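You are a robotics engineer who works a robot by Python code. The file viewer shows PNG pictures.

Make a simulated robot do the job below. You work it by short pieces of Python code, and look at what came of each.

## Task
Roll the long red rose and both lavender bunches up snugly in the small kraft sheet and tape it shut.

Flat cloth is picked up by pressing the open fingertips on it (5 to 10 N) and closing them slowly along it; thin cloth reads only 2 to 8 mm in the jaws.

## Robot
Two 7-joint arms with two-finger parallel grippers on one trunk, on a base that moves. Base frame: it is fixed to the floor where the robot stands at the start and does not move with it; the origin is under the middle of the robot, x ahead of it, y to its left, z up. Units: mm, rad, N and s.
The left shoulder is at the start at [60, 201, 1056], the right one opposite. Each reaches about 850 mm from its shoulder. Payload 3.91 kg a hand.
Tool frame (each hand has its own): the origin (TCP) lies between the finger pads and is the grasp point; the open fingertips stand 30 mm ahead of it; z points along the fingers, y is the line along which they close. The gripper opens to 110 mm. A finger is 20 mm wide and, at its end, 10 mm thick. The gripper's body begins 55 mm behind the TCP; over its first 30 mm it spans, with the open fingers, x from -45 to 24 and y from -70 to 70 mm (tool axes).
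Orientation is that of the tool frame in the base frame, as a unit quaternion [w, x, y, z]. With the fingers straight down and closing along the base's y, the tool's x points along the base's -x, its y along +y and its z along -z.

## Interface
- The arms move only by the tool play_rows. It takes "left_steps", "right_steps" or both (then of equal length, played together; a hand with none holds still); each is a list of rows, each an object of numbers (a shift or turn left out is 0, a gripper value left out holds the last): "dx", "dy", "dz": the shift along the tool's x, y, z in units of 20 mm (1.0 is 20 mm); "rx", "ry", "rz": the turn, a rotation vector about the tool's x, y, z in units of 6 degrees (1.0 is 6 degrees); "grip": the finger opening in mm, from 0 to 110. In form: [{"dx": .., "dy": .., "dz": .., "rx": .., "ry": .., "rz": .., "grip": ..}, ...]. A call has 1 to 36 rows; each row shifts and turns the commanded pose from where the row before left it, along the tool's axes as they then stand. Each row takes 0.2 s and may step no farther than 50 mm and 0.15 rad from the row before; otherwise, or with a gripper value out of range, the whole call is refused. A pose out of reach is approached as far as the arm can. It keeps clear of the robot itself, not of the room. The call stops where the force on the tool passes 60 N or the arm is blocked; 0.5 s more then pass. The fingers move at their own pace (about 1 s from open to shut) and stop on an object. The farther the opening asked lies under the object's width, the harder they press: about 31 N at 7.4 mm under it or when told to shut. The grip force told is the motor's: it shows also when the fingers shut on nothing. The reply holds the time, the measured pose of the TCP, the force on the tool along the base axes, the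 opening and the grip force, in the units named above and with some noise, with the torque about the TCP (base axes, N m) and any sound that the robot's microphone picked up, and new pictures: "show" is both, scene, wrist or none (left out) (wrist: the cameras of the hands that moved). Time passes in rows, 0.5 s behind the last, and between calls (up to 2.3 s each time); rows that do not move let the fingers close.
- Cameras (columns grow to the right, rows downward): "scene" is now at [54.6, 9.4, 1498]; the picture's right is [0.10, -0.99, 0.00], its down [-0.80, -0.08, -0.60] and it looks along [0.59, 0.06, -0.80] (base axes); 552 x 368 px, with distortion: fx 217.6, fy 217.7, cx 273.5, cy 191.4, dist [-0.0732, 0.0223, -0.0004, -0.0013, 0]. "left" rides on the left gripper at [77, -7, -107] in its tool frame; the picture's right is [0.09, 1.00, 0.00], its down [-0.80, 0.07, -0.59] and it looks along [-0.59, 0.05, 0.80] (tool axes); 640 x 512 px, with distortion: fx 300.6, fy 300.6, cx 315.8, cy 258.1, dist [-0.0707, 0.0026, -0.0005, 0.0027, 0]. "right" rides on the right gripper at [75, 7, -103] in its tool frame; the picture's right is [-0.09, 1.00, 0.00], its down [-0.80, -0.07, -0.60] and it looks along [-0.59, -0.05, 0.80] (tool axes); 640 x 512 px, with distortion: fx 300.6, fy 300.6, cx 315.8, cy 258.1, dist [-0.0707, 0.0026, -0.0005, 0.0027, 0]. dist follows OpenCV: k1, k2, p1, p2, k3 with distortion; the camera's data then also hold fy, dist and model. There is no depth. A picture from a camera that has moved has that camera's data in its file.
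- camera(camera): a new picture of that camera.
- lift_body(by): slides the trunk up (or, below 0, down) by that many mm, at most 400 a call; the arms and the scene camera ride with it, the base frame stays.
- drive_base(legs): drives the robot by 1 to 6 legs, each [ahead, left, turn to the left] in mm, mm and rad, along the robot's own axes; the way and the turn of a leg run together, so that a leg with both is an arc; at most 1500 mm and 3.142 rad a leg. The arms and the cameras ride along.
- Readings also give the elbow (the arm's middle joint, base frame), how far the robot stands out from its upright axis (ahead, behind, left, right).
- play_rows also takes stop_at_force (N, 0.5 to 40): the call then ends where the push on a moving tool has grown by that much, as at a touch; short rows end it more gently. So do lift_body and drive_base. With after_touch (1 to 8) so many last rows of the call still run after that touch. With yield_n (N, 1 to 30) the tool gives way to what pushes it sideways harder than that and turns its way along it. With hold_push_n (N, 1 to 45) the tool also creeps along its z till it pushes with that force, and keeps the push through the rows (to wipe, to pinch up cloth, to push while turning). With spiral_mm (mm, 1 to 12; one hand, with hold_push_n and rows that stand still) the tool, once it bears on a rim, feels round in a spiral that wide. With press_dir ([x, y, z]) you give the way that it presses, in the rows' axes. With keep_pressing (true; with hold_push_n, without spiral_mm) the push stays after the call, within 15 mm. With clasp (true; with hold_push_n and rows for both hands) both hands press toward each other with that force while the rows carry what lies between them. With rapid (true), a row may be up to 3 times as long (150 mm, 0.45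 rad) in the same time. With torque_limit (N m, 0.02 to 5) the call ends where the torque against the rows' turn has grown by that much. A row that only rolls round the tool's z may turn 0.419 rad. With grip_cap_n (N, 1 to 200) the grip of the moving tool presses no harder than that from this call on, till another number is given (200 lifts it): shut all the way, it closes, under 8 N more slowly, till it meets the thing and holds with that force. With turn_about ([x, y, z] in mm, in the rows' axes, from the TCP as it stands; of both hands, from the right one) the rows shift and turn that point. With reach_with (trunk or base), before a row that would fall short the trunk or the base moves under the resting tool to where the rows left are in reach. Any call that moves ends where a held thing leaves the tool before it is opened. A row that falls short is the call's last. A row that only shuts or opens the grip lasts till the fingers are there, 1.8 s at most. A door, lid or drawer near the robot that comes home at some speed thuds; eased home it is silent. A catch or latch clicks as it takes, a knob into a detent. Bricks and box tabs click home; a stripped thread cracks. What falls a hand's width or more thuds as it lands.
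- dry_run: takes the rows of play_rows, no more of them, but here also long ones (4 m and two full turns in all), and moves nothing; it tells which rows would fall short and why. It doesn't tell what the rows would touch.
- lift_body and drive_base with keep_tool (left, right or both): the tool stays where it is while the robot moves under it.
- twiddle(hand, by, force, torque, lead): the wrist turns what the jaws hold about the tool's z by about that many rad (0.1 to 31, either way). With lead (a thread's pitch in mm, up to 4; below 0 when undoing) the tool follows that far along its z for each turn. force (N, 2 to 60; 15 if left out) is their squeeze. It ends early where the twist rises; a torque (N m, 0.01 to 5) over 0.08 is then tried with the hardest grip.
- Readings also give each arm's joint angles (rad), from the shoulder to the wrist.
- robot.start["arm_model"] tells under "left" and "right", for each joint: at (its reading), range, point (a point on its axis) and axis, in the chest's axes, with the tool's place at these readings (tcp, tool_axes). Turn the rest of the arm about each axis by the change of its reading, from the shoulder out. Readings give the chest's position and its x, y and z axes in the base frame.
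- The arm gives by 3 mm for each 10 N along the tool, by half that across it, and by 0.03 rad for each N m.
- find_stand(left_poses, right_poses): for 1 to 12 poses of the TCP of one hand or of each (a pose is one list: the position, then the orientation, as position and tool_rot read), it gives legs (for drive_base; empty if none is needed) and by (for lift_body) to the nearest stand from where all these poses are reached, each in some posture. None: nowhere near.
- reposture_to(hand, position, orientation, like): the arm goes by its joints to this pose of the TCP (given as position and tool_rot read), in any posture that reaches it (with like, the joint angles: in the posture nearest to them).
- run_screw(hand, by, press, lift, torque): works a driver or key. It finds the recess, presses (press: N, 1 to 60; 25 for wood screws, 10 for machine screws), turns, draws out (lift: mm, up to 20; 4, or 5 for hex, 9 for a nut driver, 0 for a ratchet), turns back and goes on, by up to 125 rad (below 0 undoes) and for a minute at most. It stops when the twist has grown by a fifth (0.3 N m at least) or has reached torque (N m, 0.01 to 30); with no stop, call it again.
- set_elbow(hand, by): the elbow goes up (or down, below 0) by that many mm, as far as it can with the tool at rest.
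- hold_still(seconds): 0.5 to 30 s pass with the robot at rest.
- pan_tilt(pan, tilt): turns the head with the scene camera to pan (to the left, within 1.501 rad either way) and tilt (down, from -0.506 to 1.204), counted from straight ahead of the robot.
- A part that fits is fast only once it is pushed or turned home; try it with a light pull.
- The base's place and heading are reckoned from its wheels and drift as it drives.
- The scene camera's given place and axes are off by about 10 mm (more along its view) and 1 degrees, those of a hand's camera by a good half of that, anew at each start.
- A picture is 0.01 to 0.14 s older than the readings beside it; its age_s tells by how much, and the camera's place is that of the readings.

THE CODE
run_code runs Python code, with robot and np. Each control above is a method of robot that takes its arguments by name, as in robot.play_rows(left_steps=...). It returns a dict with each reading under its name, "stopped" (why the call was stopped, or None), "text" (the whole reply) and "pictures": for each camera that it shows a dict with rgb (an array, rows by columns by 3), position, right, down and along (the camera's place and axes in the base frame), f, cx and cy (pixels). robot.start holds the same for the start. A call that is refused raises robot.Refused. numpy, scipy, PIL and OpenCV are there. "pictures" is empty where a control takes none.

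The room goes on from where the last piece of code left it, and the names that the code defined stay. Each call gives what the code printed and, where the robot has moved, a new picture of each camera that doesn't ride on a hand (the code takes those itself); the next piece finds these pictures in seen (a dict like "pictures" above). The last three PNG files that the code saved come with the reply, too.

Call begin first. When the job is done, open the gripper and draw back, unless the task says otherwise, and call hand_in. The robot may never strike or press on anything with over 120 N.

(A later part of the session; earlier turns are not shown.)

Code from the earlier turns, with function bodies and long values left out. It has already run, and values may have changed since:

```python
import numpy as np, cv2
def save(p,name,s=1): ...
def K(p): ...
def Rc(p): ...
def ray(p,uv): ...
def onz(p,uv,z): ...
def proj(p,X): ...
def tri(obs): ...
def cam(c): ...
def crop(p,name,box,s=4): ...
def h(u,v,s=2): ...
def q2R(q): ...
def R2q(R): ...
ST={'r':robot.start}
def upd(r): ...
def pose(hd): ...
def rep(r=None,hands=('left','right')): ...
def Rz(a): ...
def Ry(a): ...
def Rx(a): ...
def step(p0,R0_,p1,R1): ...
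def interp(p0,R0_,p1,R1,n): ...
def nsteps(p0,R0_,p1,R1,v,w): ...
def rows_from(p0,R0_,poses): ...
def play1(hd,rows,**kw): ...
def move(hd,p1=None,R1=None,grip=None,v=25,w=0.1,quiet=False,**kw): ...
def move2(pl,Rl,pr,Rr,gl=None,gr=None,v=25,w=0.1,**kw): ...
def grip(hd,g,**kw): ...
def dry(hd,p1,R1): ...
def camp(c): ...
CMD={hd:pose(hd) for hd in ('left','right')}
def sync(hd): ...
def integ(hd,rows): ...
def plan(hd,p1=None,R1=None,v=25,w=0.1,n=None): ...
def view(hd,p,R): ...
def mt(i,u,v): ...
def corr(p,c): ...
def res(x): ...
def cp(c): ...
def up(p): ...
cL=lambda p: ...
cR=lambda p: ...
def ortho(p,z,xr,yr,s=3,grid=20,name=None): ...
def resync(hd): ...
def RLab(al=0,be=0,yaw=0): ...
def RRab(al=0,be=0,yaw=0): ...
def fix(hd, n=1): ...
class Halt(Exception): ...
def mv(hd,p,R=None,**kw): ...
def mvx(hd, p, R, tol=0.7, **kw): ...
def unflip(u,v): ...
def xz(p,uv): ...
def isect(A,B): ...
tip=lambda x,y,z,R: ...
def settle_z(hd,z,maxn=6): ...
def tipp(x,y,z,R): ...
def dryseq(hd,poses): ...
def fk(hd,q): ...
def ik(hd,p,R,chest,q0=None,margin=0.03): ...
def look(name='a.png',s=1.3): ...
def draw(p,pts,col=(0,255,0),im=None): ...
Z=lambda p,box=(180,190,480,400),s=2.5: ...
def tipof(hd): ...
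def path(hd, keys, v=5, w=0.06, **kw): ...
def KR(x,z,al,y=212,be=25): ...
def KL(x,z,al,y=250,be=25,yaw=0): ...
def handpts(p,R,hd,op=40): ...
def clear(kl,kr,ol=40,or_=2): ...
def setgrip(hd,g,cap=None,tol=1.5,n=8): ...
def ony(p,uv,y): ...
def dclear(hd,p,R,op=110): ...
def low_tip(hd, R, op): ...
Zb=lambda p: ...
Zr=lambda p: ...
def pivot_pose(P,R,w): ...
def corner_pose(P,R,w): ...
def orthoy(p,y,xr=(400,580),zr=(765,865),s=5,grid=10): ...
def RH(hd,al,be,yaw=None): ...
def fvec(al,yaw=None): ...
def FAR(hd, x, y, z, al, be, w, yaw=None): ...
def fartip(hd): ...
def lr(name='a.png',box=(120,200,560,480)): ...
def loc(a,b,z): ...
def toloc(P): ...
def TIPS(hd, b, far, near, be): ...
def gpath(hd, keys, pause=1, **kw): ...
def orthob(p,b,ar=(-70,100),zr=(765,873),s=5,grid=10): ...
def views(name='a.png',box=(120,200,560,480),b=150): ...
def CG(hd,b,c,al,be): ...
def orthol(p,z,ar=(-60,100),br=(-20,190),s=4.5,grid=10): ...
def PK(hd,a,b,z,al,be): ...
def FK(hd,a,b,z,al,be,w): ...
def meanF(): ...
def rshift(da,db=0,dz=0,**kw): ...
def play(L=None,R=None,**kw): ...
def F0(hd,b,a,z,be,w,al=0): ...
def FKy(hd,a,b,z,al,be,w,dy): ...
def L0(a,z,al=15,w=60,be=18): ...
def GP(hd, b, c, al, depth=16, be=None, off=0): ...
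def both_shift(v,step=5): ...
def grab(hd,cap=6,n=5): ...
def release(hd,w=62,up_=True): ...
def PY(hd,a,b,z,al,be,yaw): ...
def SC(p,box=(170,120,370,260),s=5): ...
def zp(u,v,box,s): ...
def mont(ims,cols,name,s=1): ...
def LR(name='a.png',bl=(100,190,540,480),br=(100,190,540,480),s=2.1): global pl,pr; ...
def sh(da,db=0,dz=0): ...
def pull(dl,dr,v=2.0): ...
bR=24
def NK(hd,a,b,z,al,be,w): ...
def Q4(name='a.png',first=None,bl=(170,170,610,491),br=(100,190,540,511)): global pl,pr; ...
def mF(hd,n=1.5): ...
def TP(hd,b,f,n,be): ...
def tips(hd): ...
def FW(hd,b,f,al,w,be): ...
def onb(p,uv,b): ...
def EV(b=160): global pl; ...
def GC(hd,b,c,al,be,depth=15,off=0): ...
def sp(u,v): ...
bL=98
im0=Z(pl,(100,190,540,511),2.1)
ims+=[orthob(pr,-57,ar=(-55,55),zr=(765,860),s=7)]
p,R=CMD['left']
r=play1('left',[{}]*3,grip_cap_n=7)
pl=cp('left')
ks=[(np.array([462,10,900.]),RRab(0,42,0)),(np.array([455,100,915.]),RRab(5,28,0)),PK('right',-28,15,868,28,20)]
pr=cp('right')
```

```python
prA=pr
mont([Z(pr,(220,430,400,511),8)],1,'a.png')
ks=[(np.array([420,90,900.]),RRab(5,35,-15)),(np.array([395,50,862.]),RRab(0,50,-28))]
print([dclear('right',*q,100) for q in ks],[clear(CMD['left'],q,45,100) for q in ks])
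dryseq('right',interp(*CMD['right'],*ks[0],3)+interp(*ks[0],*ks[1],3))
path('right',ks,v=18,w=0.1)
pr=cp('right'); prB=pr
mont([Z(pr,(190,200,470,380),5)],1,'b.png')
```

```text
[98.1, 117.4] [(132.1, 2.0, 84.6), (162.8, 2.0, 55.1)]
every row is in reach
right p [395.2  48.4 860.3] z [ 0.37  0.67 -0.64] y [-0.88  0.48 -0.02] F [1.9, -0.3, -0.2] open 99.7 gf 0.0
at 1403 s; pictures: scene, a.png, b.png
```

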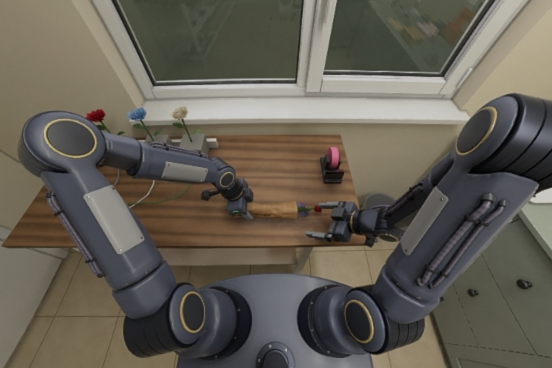

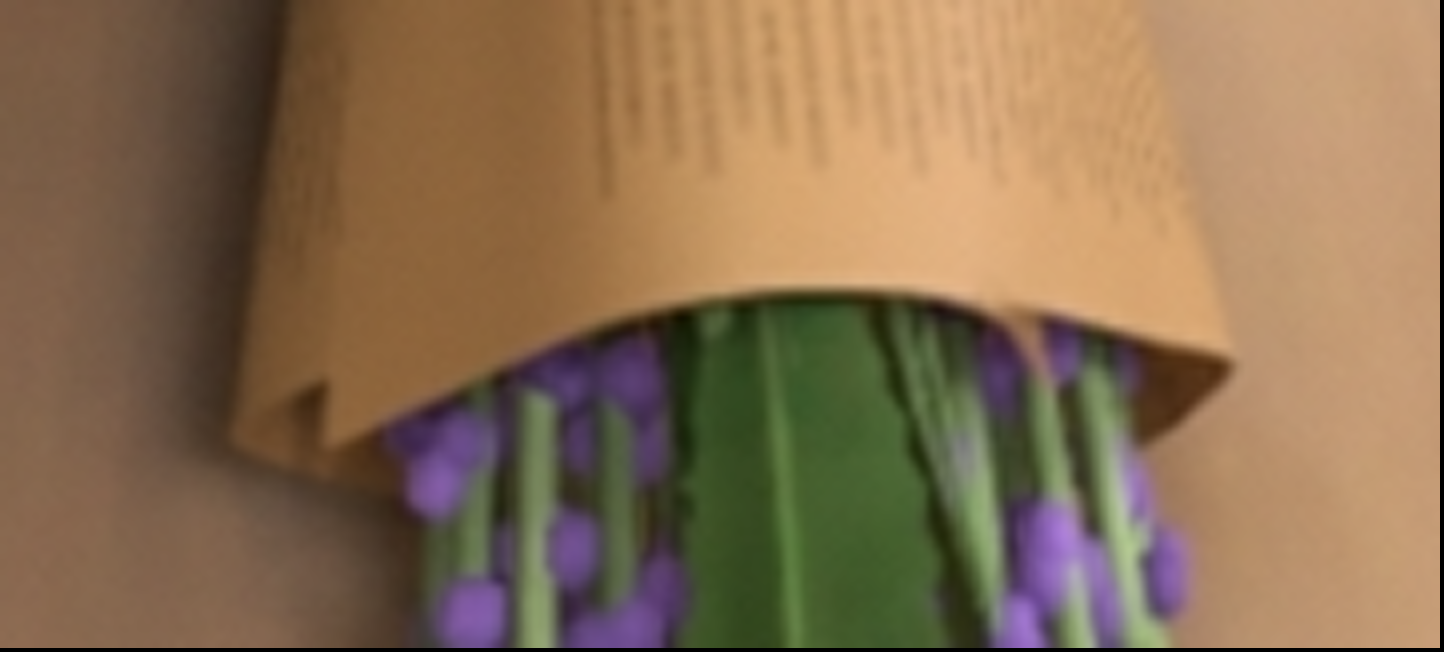

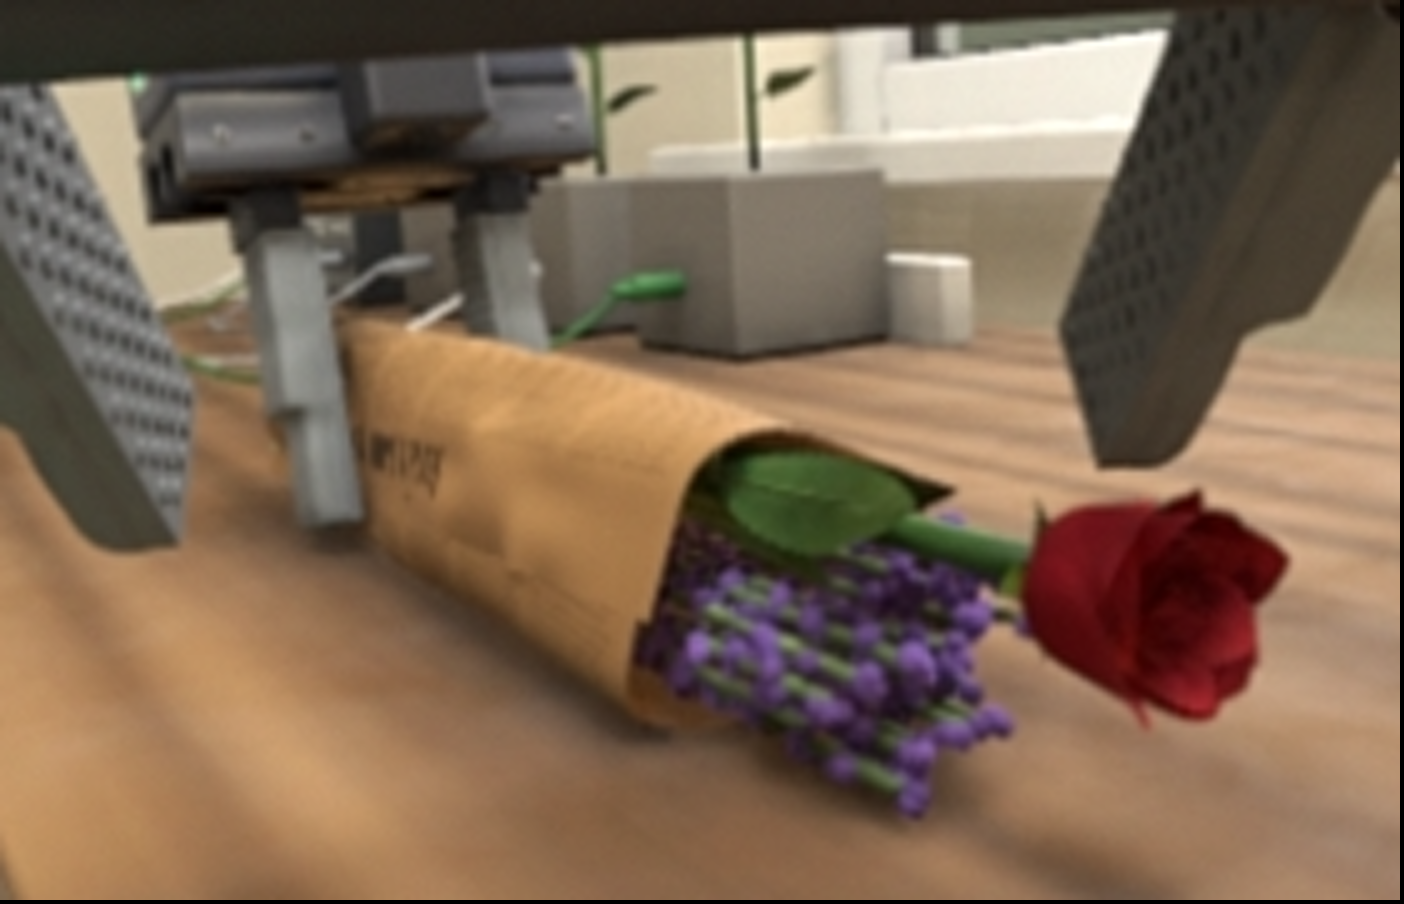

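```python
bR=5
p,R=CMD['right']
ks=[(p+[0,0,40],R),(np.array([440,110,910.]),RRab(0,28,-8)),PK('right',-3,bR,845,0,18)]
print([dclear('right',*q,100) for q in ks],[clear(CMD['left'],q,45,100) for q in ks])
path('right',ks,v=18,w=0.1)
play1('right',[{'grip':76.0},{},{}])
path('right',[PK('right',-3,bR,788,0,18)],v=6,stop_at_force=4)
print(tips('right'))
ims=[Z(cp('left'),(170,230,470,500),2.05),Z(cp('right'),(170,200,470,470),2.05)]
for w in (66,59,53):
    play1('right',[{'grip':float(w)},{},{},{}],grip_cap_n=8)
ims+=[Z(cp('left'),(170,230,470,500),2.05),Z(cp('right'),(170,200,470,470),2.05)]
play1('left',[{'grip':50.0},{},{},{},{}],grip_cap_n=8)
ims+=[Z(cp('left'),(170,230,470,500),2.05),Z(cp('right'),(170,200,470,470),2.05)]
mont(ims[0::2]+ims[1::2],3,'a.png'); rep()
```

```text
[116.6, 87.9, 102.9] [(160.7, 2.0, 95.1), (118.9, 2.0, 98.8), (70.1, 2.0, 61.9)]
right p [462.5 174.4 869.9] z [ 0.02  0.3  -0.95] y [-1.    0.02 -0.02] F [0.7, -0.1, -0.3] open 99.7 gf 0.0
right p [463.  173.7 814.8] z [ 0.02  0.3  -0.95] y [-1.    0.02 -0.01] F [0.3, 0.2, -0.1] open 75.8 gf 0.0
[array([ 36. ,   2.5, 786.8]), array([-39.8,   3. , 785.6])]
left p [466.9 286.1 815.8] z [ 0.   -0.27 -0.96] y [1. 0. 0.] F [0.2, 0.1, -0.8] open 50.4 gf 0.1
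right p [464.6 173.2 816.3] z [ 0.02  0.3  -0.95] y [-1.    0.01 -0.01] F [-0.5, 0.6, 0.3] open 52.8 gf 0.4
at 1423 s; pictures: scene, a.png
```

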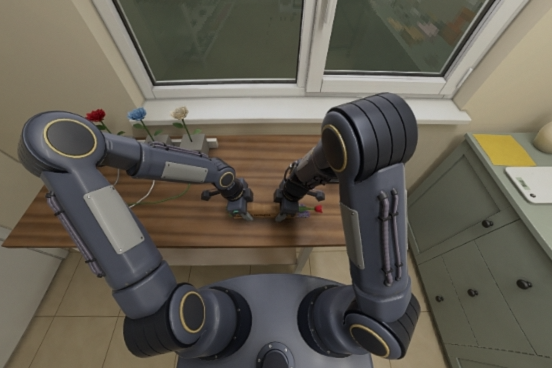

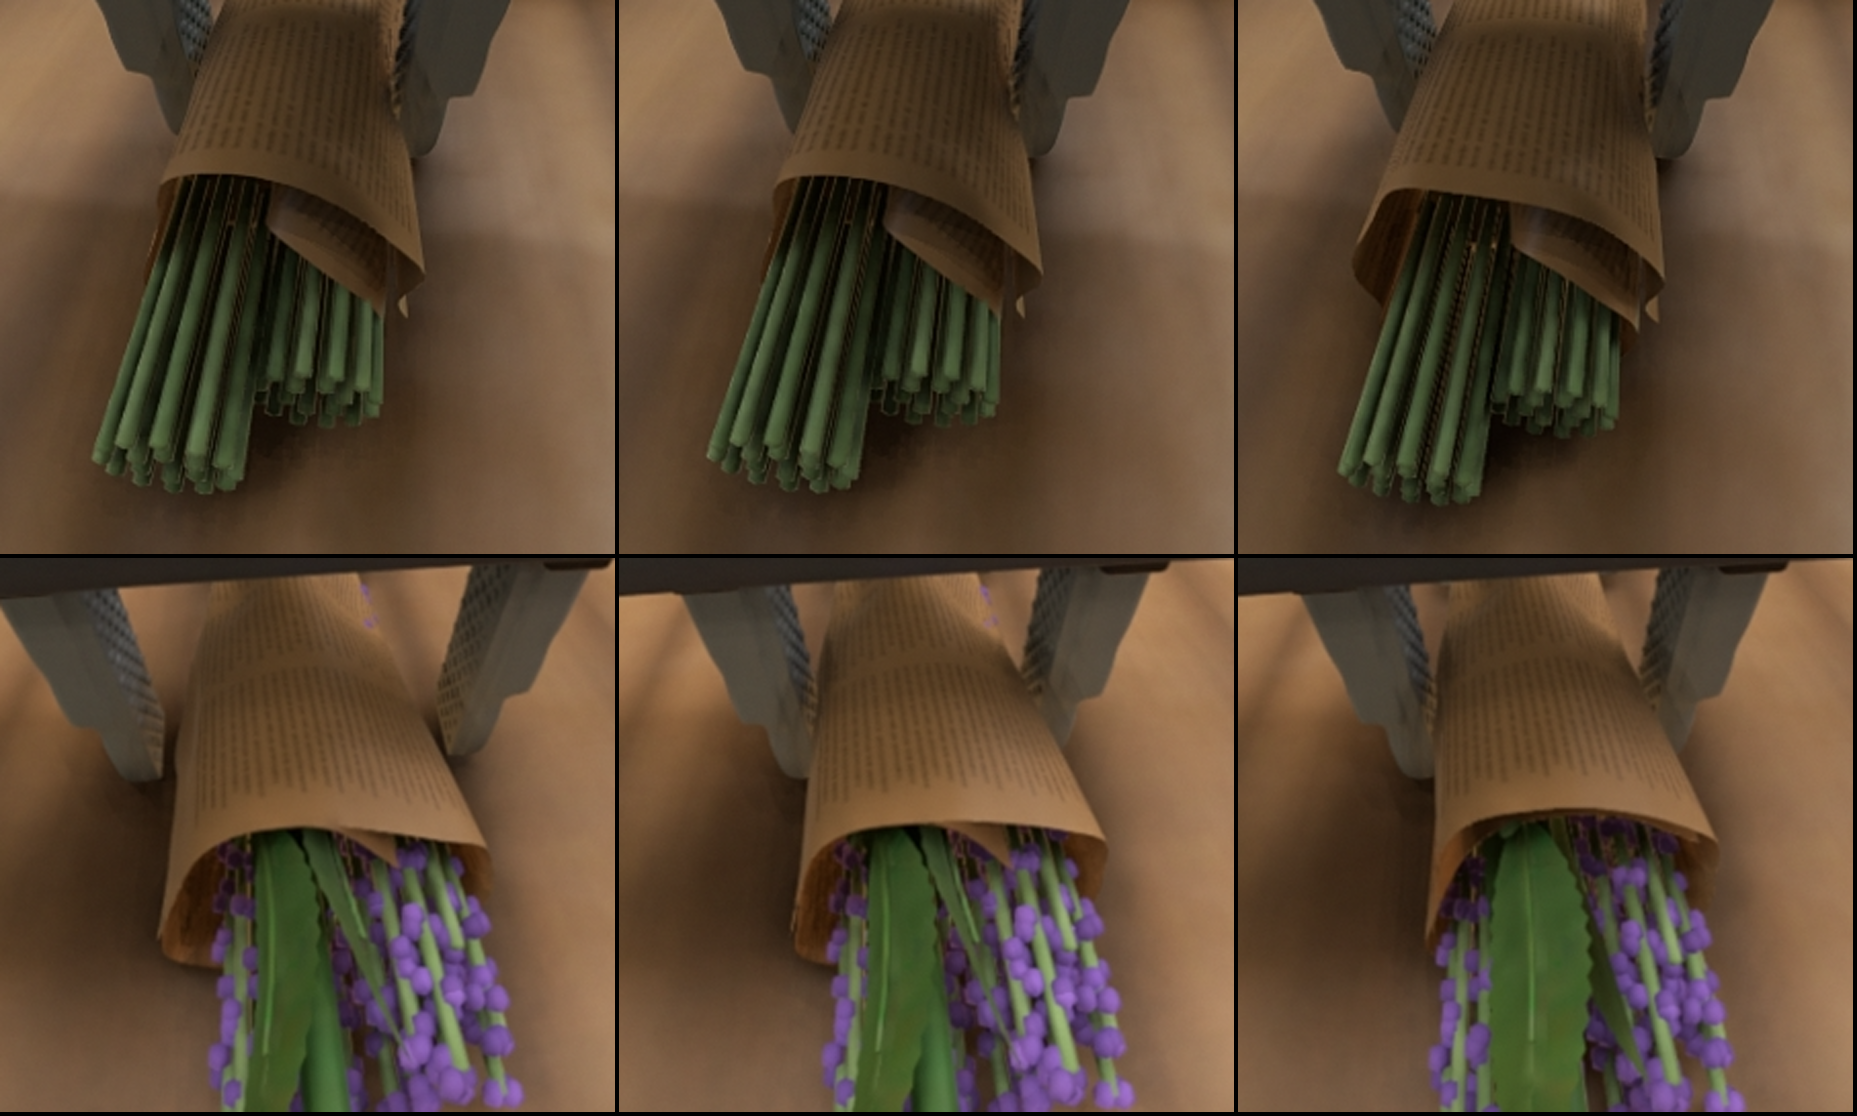

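```python
play1('left',[{'grip':62.0},{},{},{'grip':80.0},{},{}],grip_cap_n=200)
im=Z(cp('left'),(170,230,470,500),2.5)
ks=[PK('left',0,bL+5,850,0,16),(np.array([458,400,915.]),RLab(0,30,0)),(np.array([466,430,838.]),RLab(0,54,0))]
print([clear(q,CMD['right'],80,52) for q in ks])
path('left',ks[:1],v=8); path('left',ks[1:],v=20,w=0.1)
pl=cp('left'); plE=pl
mont([im,Z(pl,(240,230,400,365),5)],2,'a.png')
mont([orthob(pl,160,ar=(-55,55),zr=(765,850),s=8)],1,'b.png')
```

```text
[(77.3, 67.2, 4.9), (174.7, 104.0, 4.9), (205.2, 30.0, 4.9)]
left p [465.9 290.1 880.8] z [ 0.   -0.27 -0.96] y [ 1.  0. -0.] F [0.3, 0.5, -0.3] open 80.3 gf 0.2
left p [464.6 429.1 838.9] z [-0.   -0.81 -0.59] y [ 1.  0. -0.] F [0.4, 0.6, -0.5] open 80.3 gf 0.1
at 1430 s; pictures: scene, a.png, b.png
```

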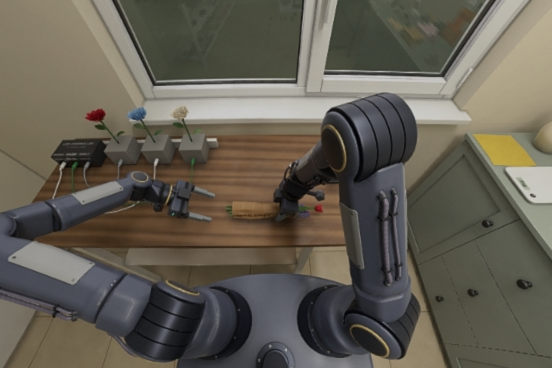

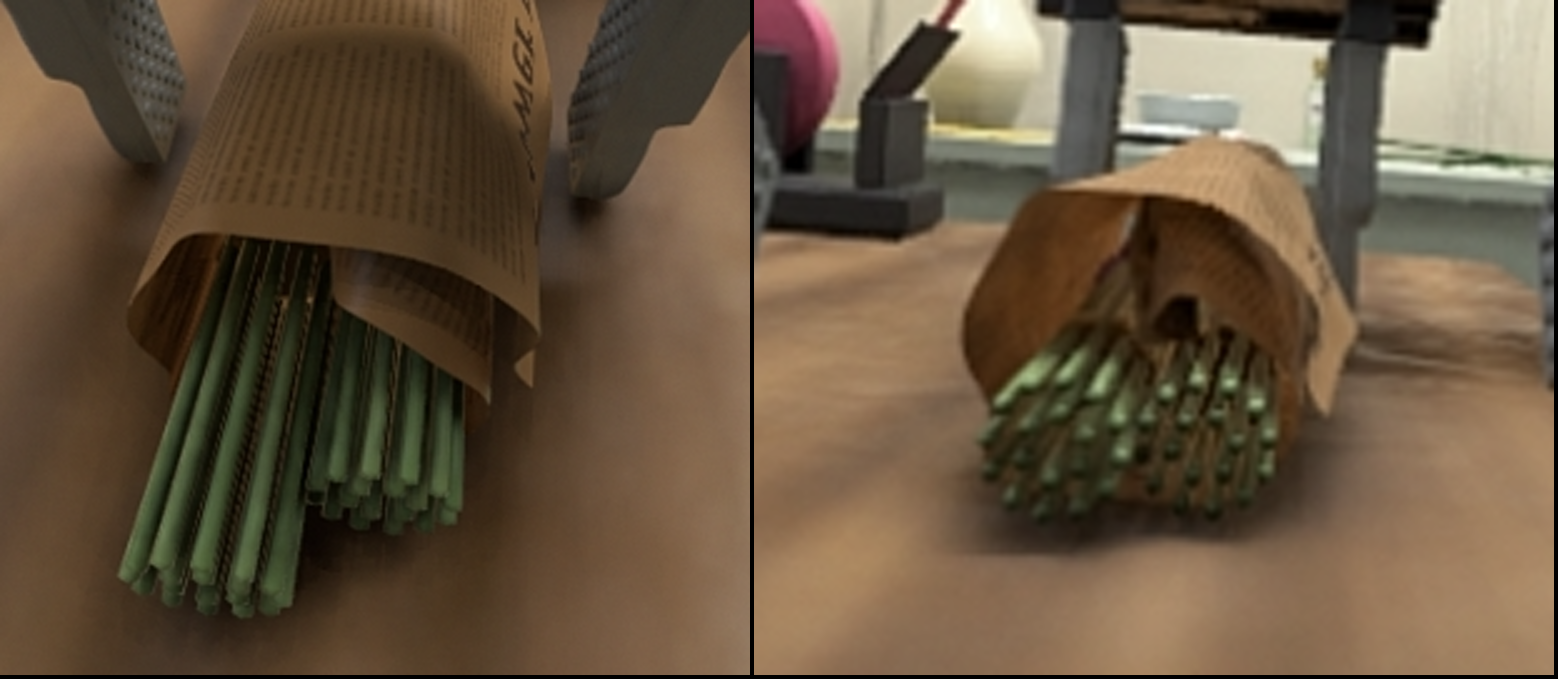

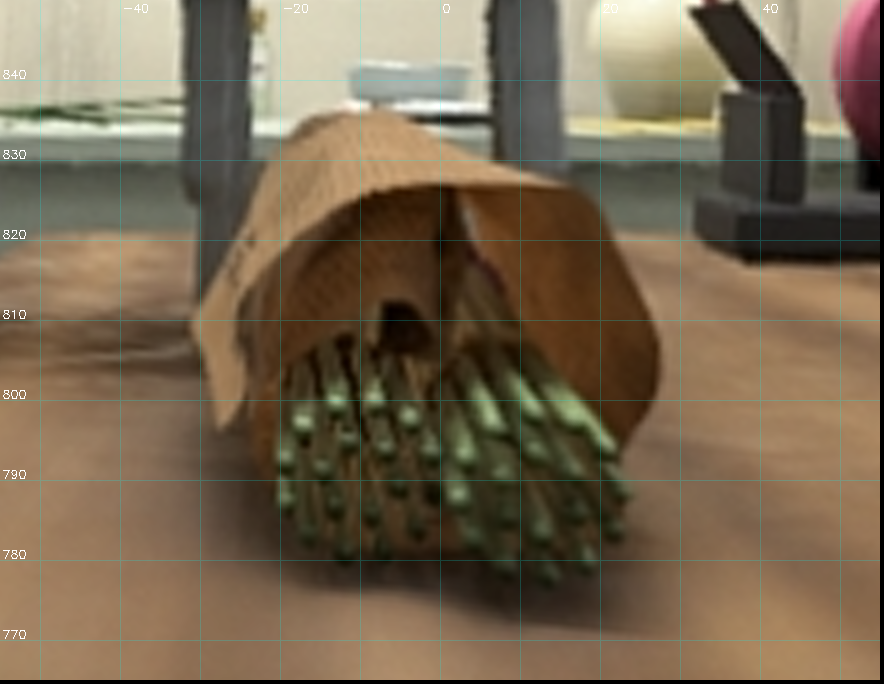

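```python
play1('left',[{'grip':105.0},{}])
vA=(loc(18,200,866),RLab(0,45,-35)); vB=(loc(-15,200,866),RLab(0,45,25)); vC=(loc(5,165,875),RLab(0,28,-8))
for v_ in (vA,vB,vC):
    P=handpts(*v_,'left',105); print(P.min(0).round(),P.max(0).round())
mid=(np.array([470,410,875.]),RLab(0,48,-10))
dryseq('left',interp(*CMD['left'],*mid,2)+interp(*mid,*vA,3)+interp(*vA,*vC,3)+interp(*vC,*vB,3))
path('left',[mid,vA],v=15,w=0.1); pA=cp('left'); print(ST['r']['left_elbow'])
path('left',[vC],v=15,w=0.1); pC=cp('left')
def crop_at(p,X,h=70,s=6):
    u,v=proj(p,X)[0]; u,v=639-u,511-v; u=int(np.clip(u,h,639-h)); v=int(np.clip(v,h,511-h)); 
    im=Z(p,(u-h,v-h,u+h,v+h),s).astype(float)/255; return (255*im**0.65).astype('u1')
mont([crop_at(pA,loc(0,160,805)),crop_at(pC,loc(0,160,805))],2,'a.png')
```

```text
[418. 321. 838.] [ 645.  580. 1077.]
[320. 328. 838.] [ 521.  591. 1077.]
[387. 314. 844.] [ 569.  510. 1118.]
every row is in reach
left p [486.  378.2 867.3] z [-0.41 -0.58 -0.71] y [ 0.82 -0.57 -0.  ] F [-0.6, -0.5, -0.5] open 105.2 gf 0.0
[321.7, 641.2, 1145.4]
left p [471.4 342.8 878.2] z [-0.06 -0.46 -0.88] y [ 0.99 -0.13  0.  ] F [0.5, -0.9, 0.8] open 105.2 gf 0.1
at 1435 s; pictures: scene, a.png
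```

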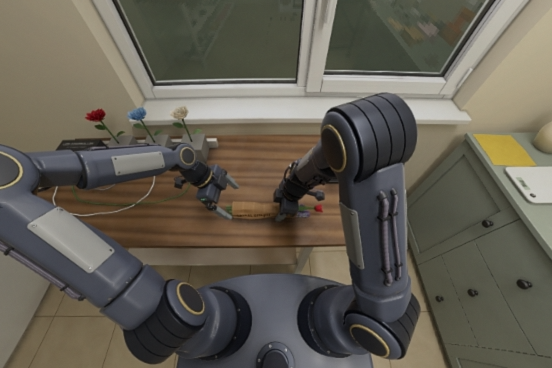

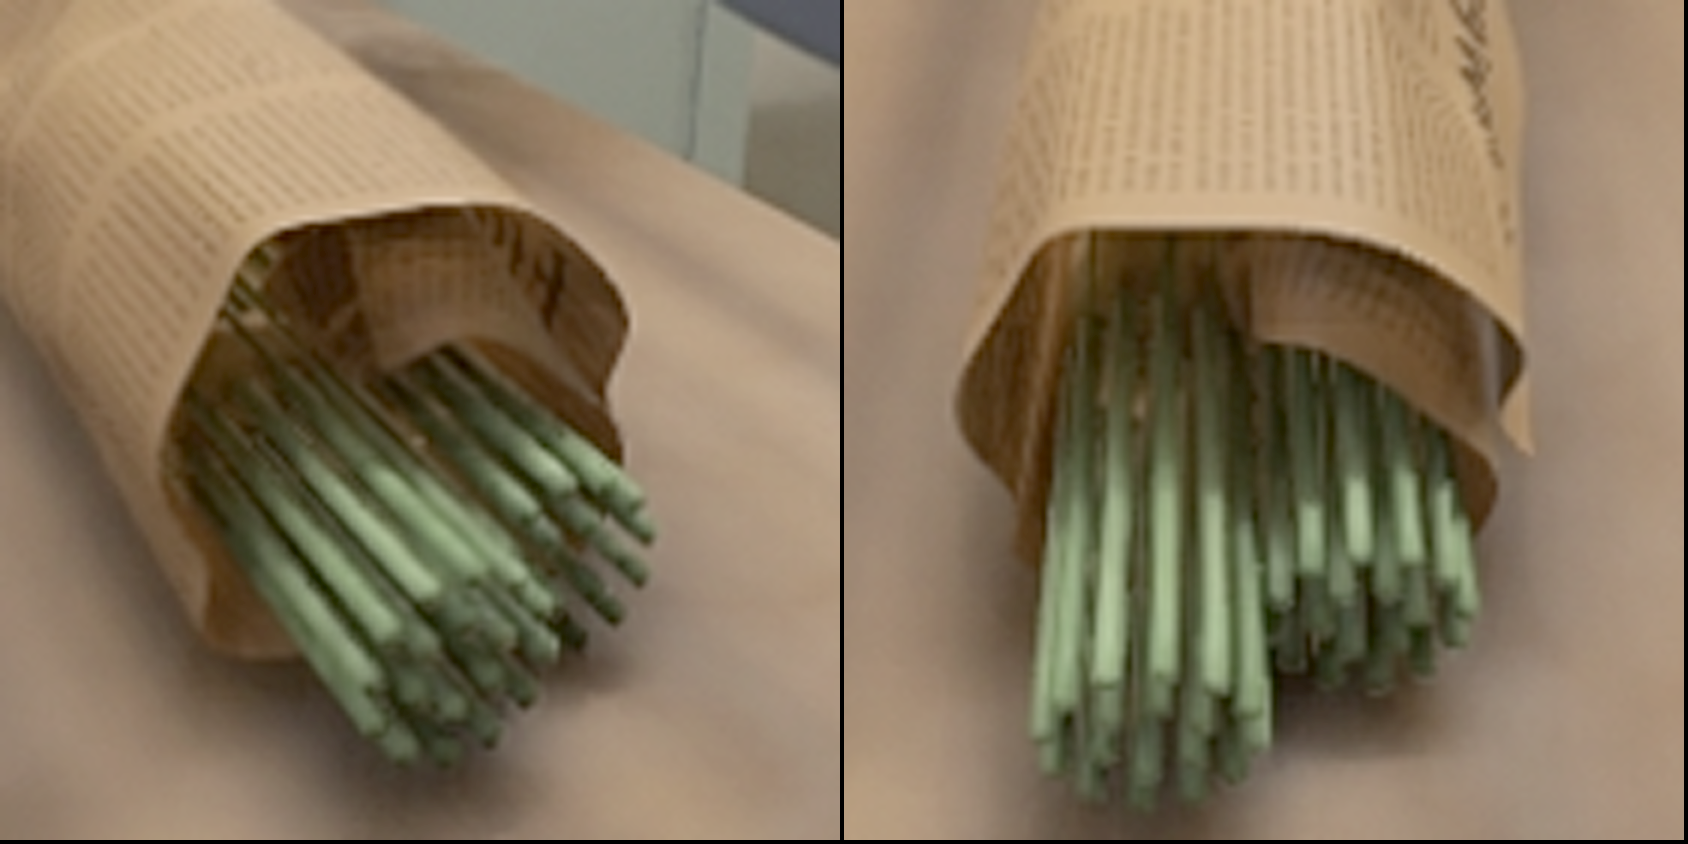

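```python
def cbox(p,X,h=70):
    u,v=proj(p,X)[0]; u,v=639-u,511-v; u=int(np.clip(u,h,639-h)); v=int(np.clip(v,h,511-h)); return (u-h,v-h)
bA_=cbox(pA,loc(0,160,805)); bC_=cbox(pC,loc(0,160,805))
A=lambda u,v: zp(u,v,bA_,6); C=lambda u,v: zp(u-844,v,bC_,6)
for nm,a_,c_ in [('corner',(385,372),(1255,340)),('outer top front',(262,240),(1055,235)),('outer rear kink',(628,320),(1525,360)),('inner rear',(620,450),(1497,480)),('outer front',(162,460),(957,400))]:
    X,e=tri([(pA,A(*a_)),(pC,C(*c_))]); print(nm,toloc(X),e)
nA=np.cross(ray(pA,A(385,372)),ray(pA,A(350,230))); nC=np.cross(ray(pC,C(1255,340)),ray(pC,C(1250,240)))
d=np.cross(nA,nC); d/=np.linalg.norm(d); print('line dir',d.round(2))
def ob(p,b): 
    im=orthob(p,b,ar=(-45,45),zr=(770,840),s=9).astype(float)/255; return (255*im**0.65).astype('u1')
mont([ob(pA,161),ob(pC,161)],2,'a.png')
```

```text
corner [  1.4 152.  807.8] [0.1, 0.1]
outer top front [ 19.5 160.4 828.1] [0.3, 0.3]
outer rear kink [-23.4 160.5 813.1] [0.2, 0.2]
inner rear [-21.9 162.5 799.3] [0.5, 0.5]
outer front [ 28.9 159.9 807.3] [0.7, 0.7]
line dir [ 0.06 -0.53  0.84]
at 1435 s; pictures: a.png
```

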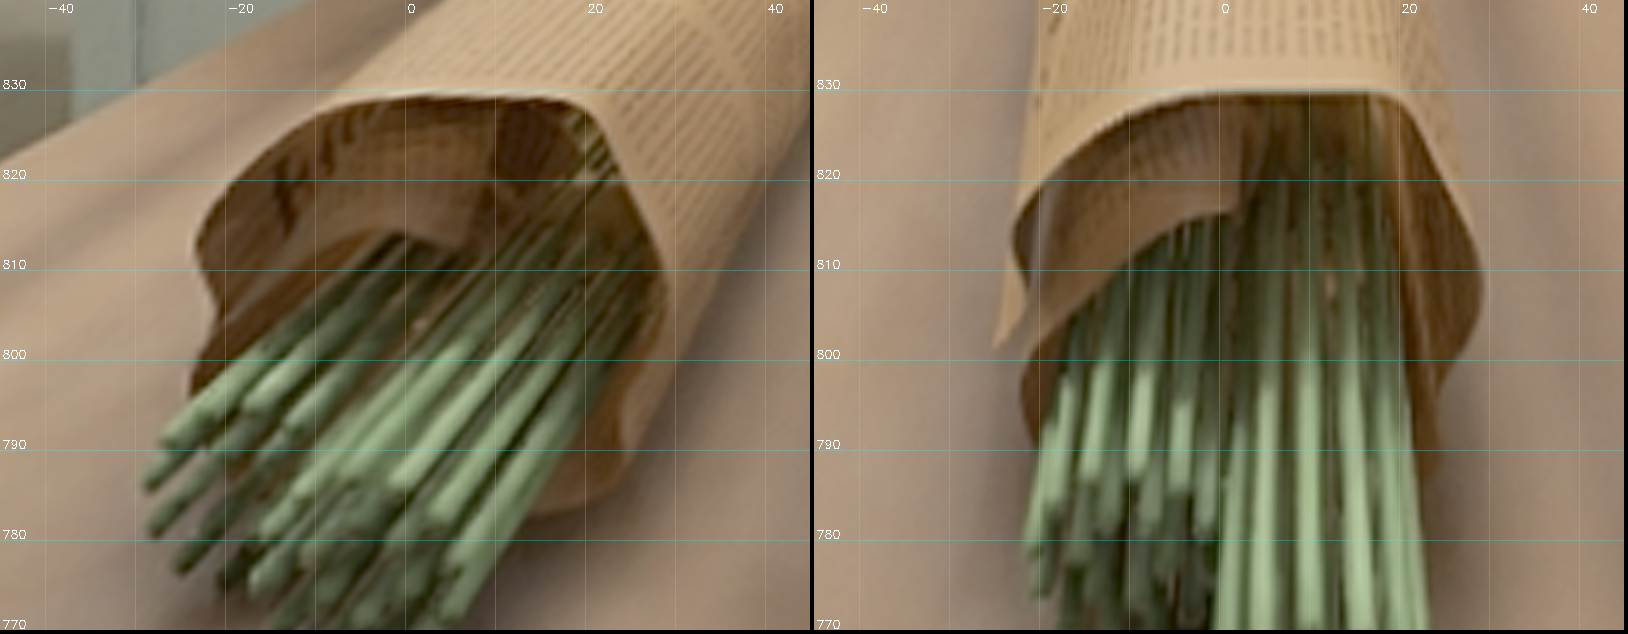

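```python
play1('left',[{'grip':41.0},{}],grip_cap_n=200)
bP=64
ks=[NK('left',5,bP+25,880,-25,18,41),NK('left',-1,bP,842,-42,16,41)]
k2=[NK('left',-1.5,bP,z,-42,16,41) for z in (834,830,827,825)]
print([clear(q,CMD['right'],41,53) for q in ks+k2])
path('left',ks,v=14,w=0.08); print(ST['r']['left_elbow'])
ims=[]
def pair(): 
    global pl,pr
    pl=cp('left'); pr=cp('right'); return [Z(pl,(170,210,470,480),2.05),Z(pr,(170,200,470,470),2.05)]
ims+=pair()
path('left',k2[:2],v=2,stop_at_force=4); print(tips('left'),mF('left')); ims+=pair()
path('left',k2[2:3],v=1.5,stop_at_force=4); print(tips('left'),mF('left')); ims+=pair()
mont(ims[0::2]+ims[1::2],3,'a.png')
```

```text
[(58.0, 75.6, 4.9), (28.1, 25.8, 4.9), (25.7, 17.8, 4.9), (24.4, 13.8, 4.9), (23.8, 10.8, 4.9), (23.6, 8.8, 4.9)]
left p [499.1 248.2 851.5] z [-0.65 -0.27 -0.71] y [ 0.74  0.   -0.67] F [-0.2, 0.7, -0.2] open 41.1 gf 0.1
[424.7, 493.1, 1142.4]
left p [498.  249.6 839.2] z [-0.65 -0.27 -0.71] y [ 0.74 -0.   -0.67] F [0.3, 0.0, -0.4] open 41.1 gf 0.1
[array([ 27.9,  61.6, 804. ]), array([ -2.6,  61.5, 831.6])] [-0.2 -0.2  0.1]
left p [498.7 250.9 835.9] z [-0.65 -0.27 -0.71] y [ 0.74 -0.   -0.67] F [0.3, -0.4, 1.6] open 41.3 gf 0.3
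[array([ 28.7,  63. , 800.6]), array([ -2. ,  62.8, 828.3])] [-0.4  0.8  1.5]
at 1445 s; pictures: scene, a.png
```

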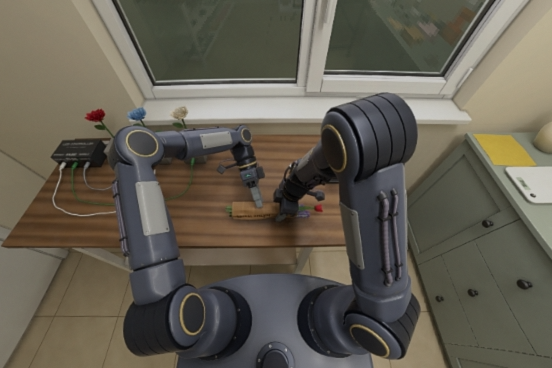

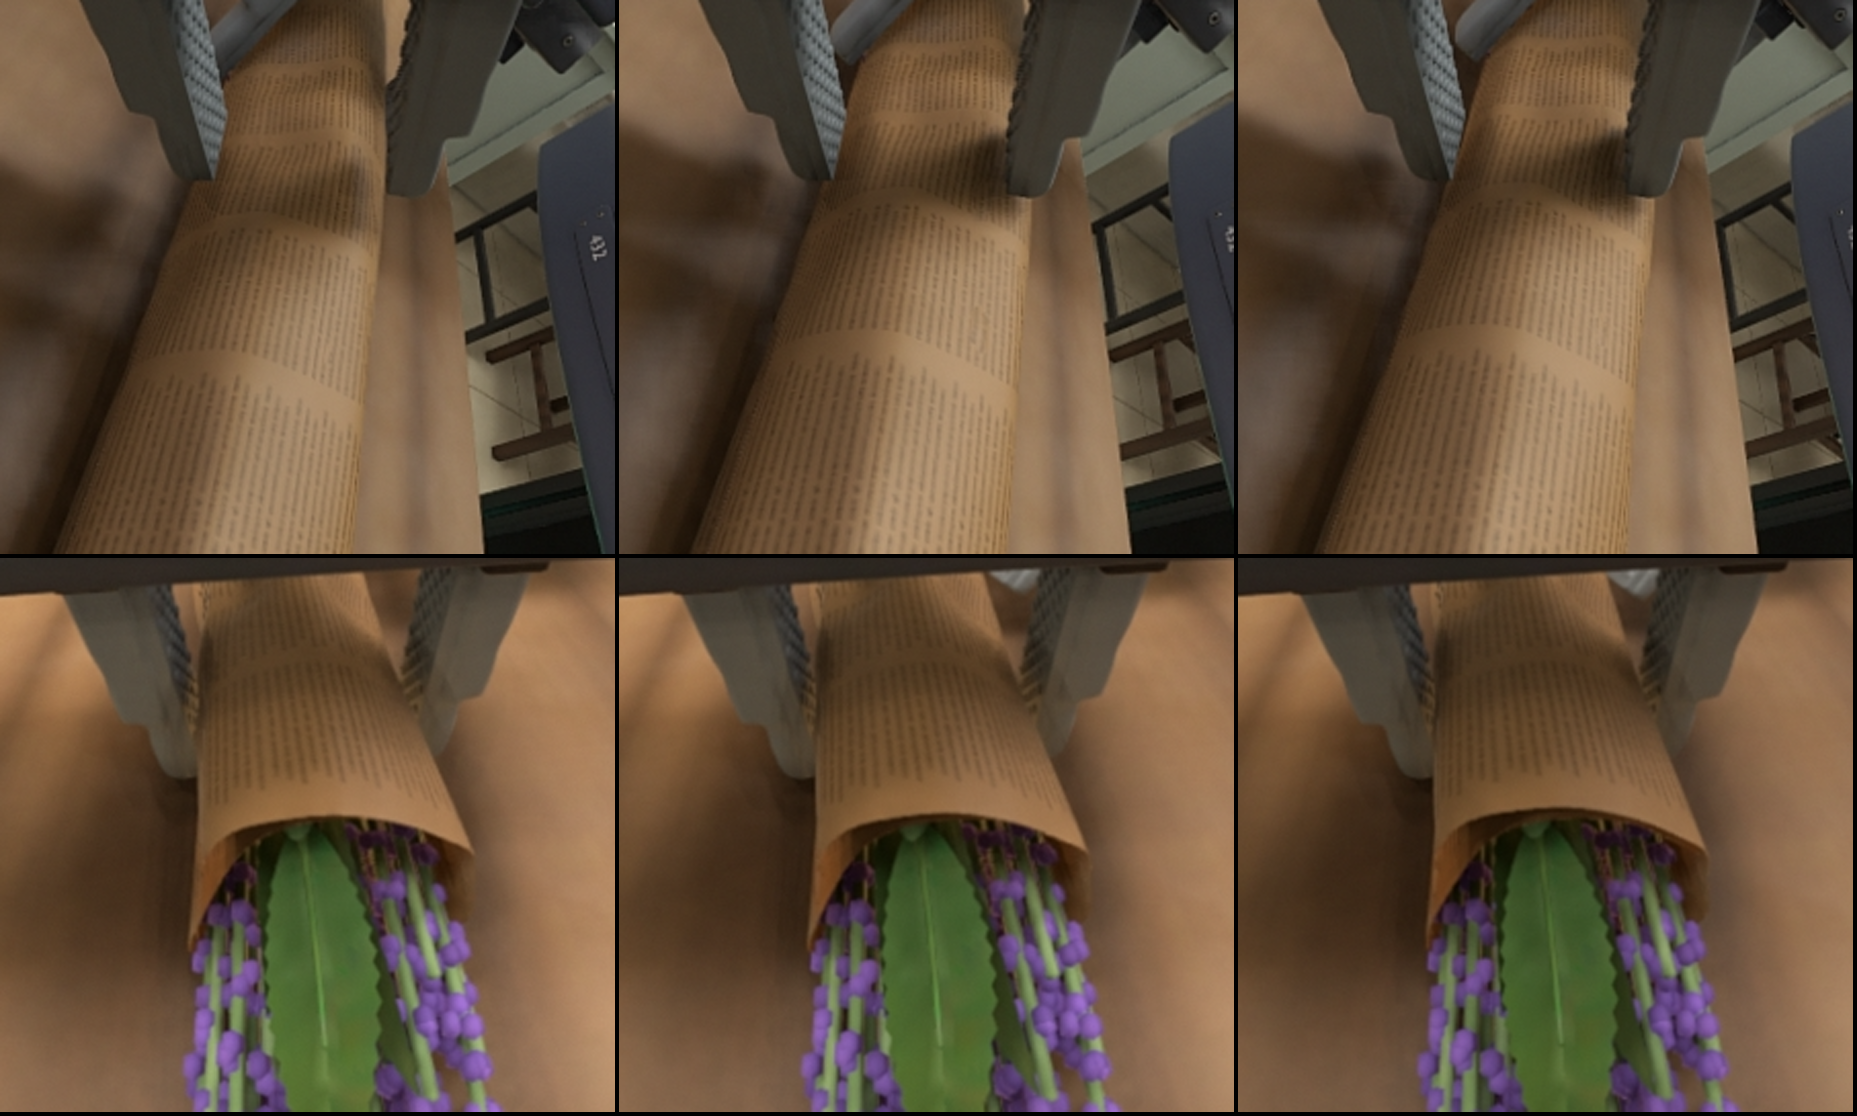

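```python
path('left',[NK('left',-3,bP,824.5,-42,16,41)],v=1.5,stop_at_force=4); print(tips('left'),mF('left')); ims=pair()
play1('right',[{'grip':45.0}]+[{}]*6,grip_cap_n=6); print(meanF()); ims+=pair()
p,R=CMD['left']
path('left',[(p+[3,0,25],R)],v=4); ims+=pair()
mont(ims[0::2]+ims[1::2],3,'a.png')
vB=(loc(-42,150,868),RLab(0,40,35))
P=handpts(*vB,'left',100); print(P.min(0).round(),P.max(0).round(),clear(vB,CMD['right'],100,47))
mid=(loc(0,140,900),RLab(0,28,0))
dryseq('left',interp(*CMD['left'],*mid,4)+interp(*mid,*vB,4))
path('left',[mid],v=15,w=0.1); play1('left',[{'grip':100.0},{}]); path('left',[vB],v=15,w=0.1)
pl=cp('left'); pB=pl; mont([Z(pl,(150,200,490,440),4)],1,'b.png'); rep()
```

```text
left p [497.5 250.5 833.2] z [-0.65 -0.27 -0.71] y [ 0.74 -0.   -0.67] F [-0.1, -0.5, 1.0] open 41.3 gf 0.3
[array([ 27.5,  62.5, 797.9]), array([ -3.2,  62.4, 825.6])] [ 0.3 -0.4  1. ]
([array([ 0.6 , -0.19,  0.2 ]), array([ 0.4, -0.1,  1. ])], 0.5, 48.5)
left p [499.2 250.2 857. ] z [-0.65 -0.27 -0.71] y [ 0.74 -0.   -0.67] F [-1.1, -0.3, 0.4] open 41.4 gf 0.1
[272. 274. 839.] [ 489.  520. 1090.] (78.3, 58.6, 4.9)
every row is in reach
left p [463.4 317.8 900.1] z [ 0.01 -0.47 -0.88] y [1.   0.01 0.  ] F [0.8, 1.0, -0.4] open 41.4 gf 0.1
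left p [421.5 329.  869.3] z [ 0.38 -0.52 -0.77] y [0.81 0.58 0.01] F [1.0, 0.2, -0.1] open 99.6 gf 0.0
left p [421.5 329.  869.3] z [ 0.38 -0.52 -0.77] y [0.81 0.58 0.01] F [1.0, 0.2, -0.1] open 99.6 gf 0.0
right p [463.5 173.5 815.3] z [ 0.02  0.3  -0.95] y [-1.    0.01 -0.02] F [0.4, 0.3, -0.3] open 47.4 gf 4.8
at 1463 s; pictures: scene, a.png, b.png
```

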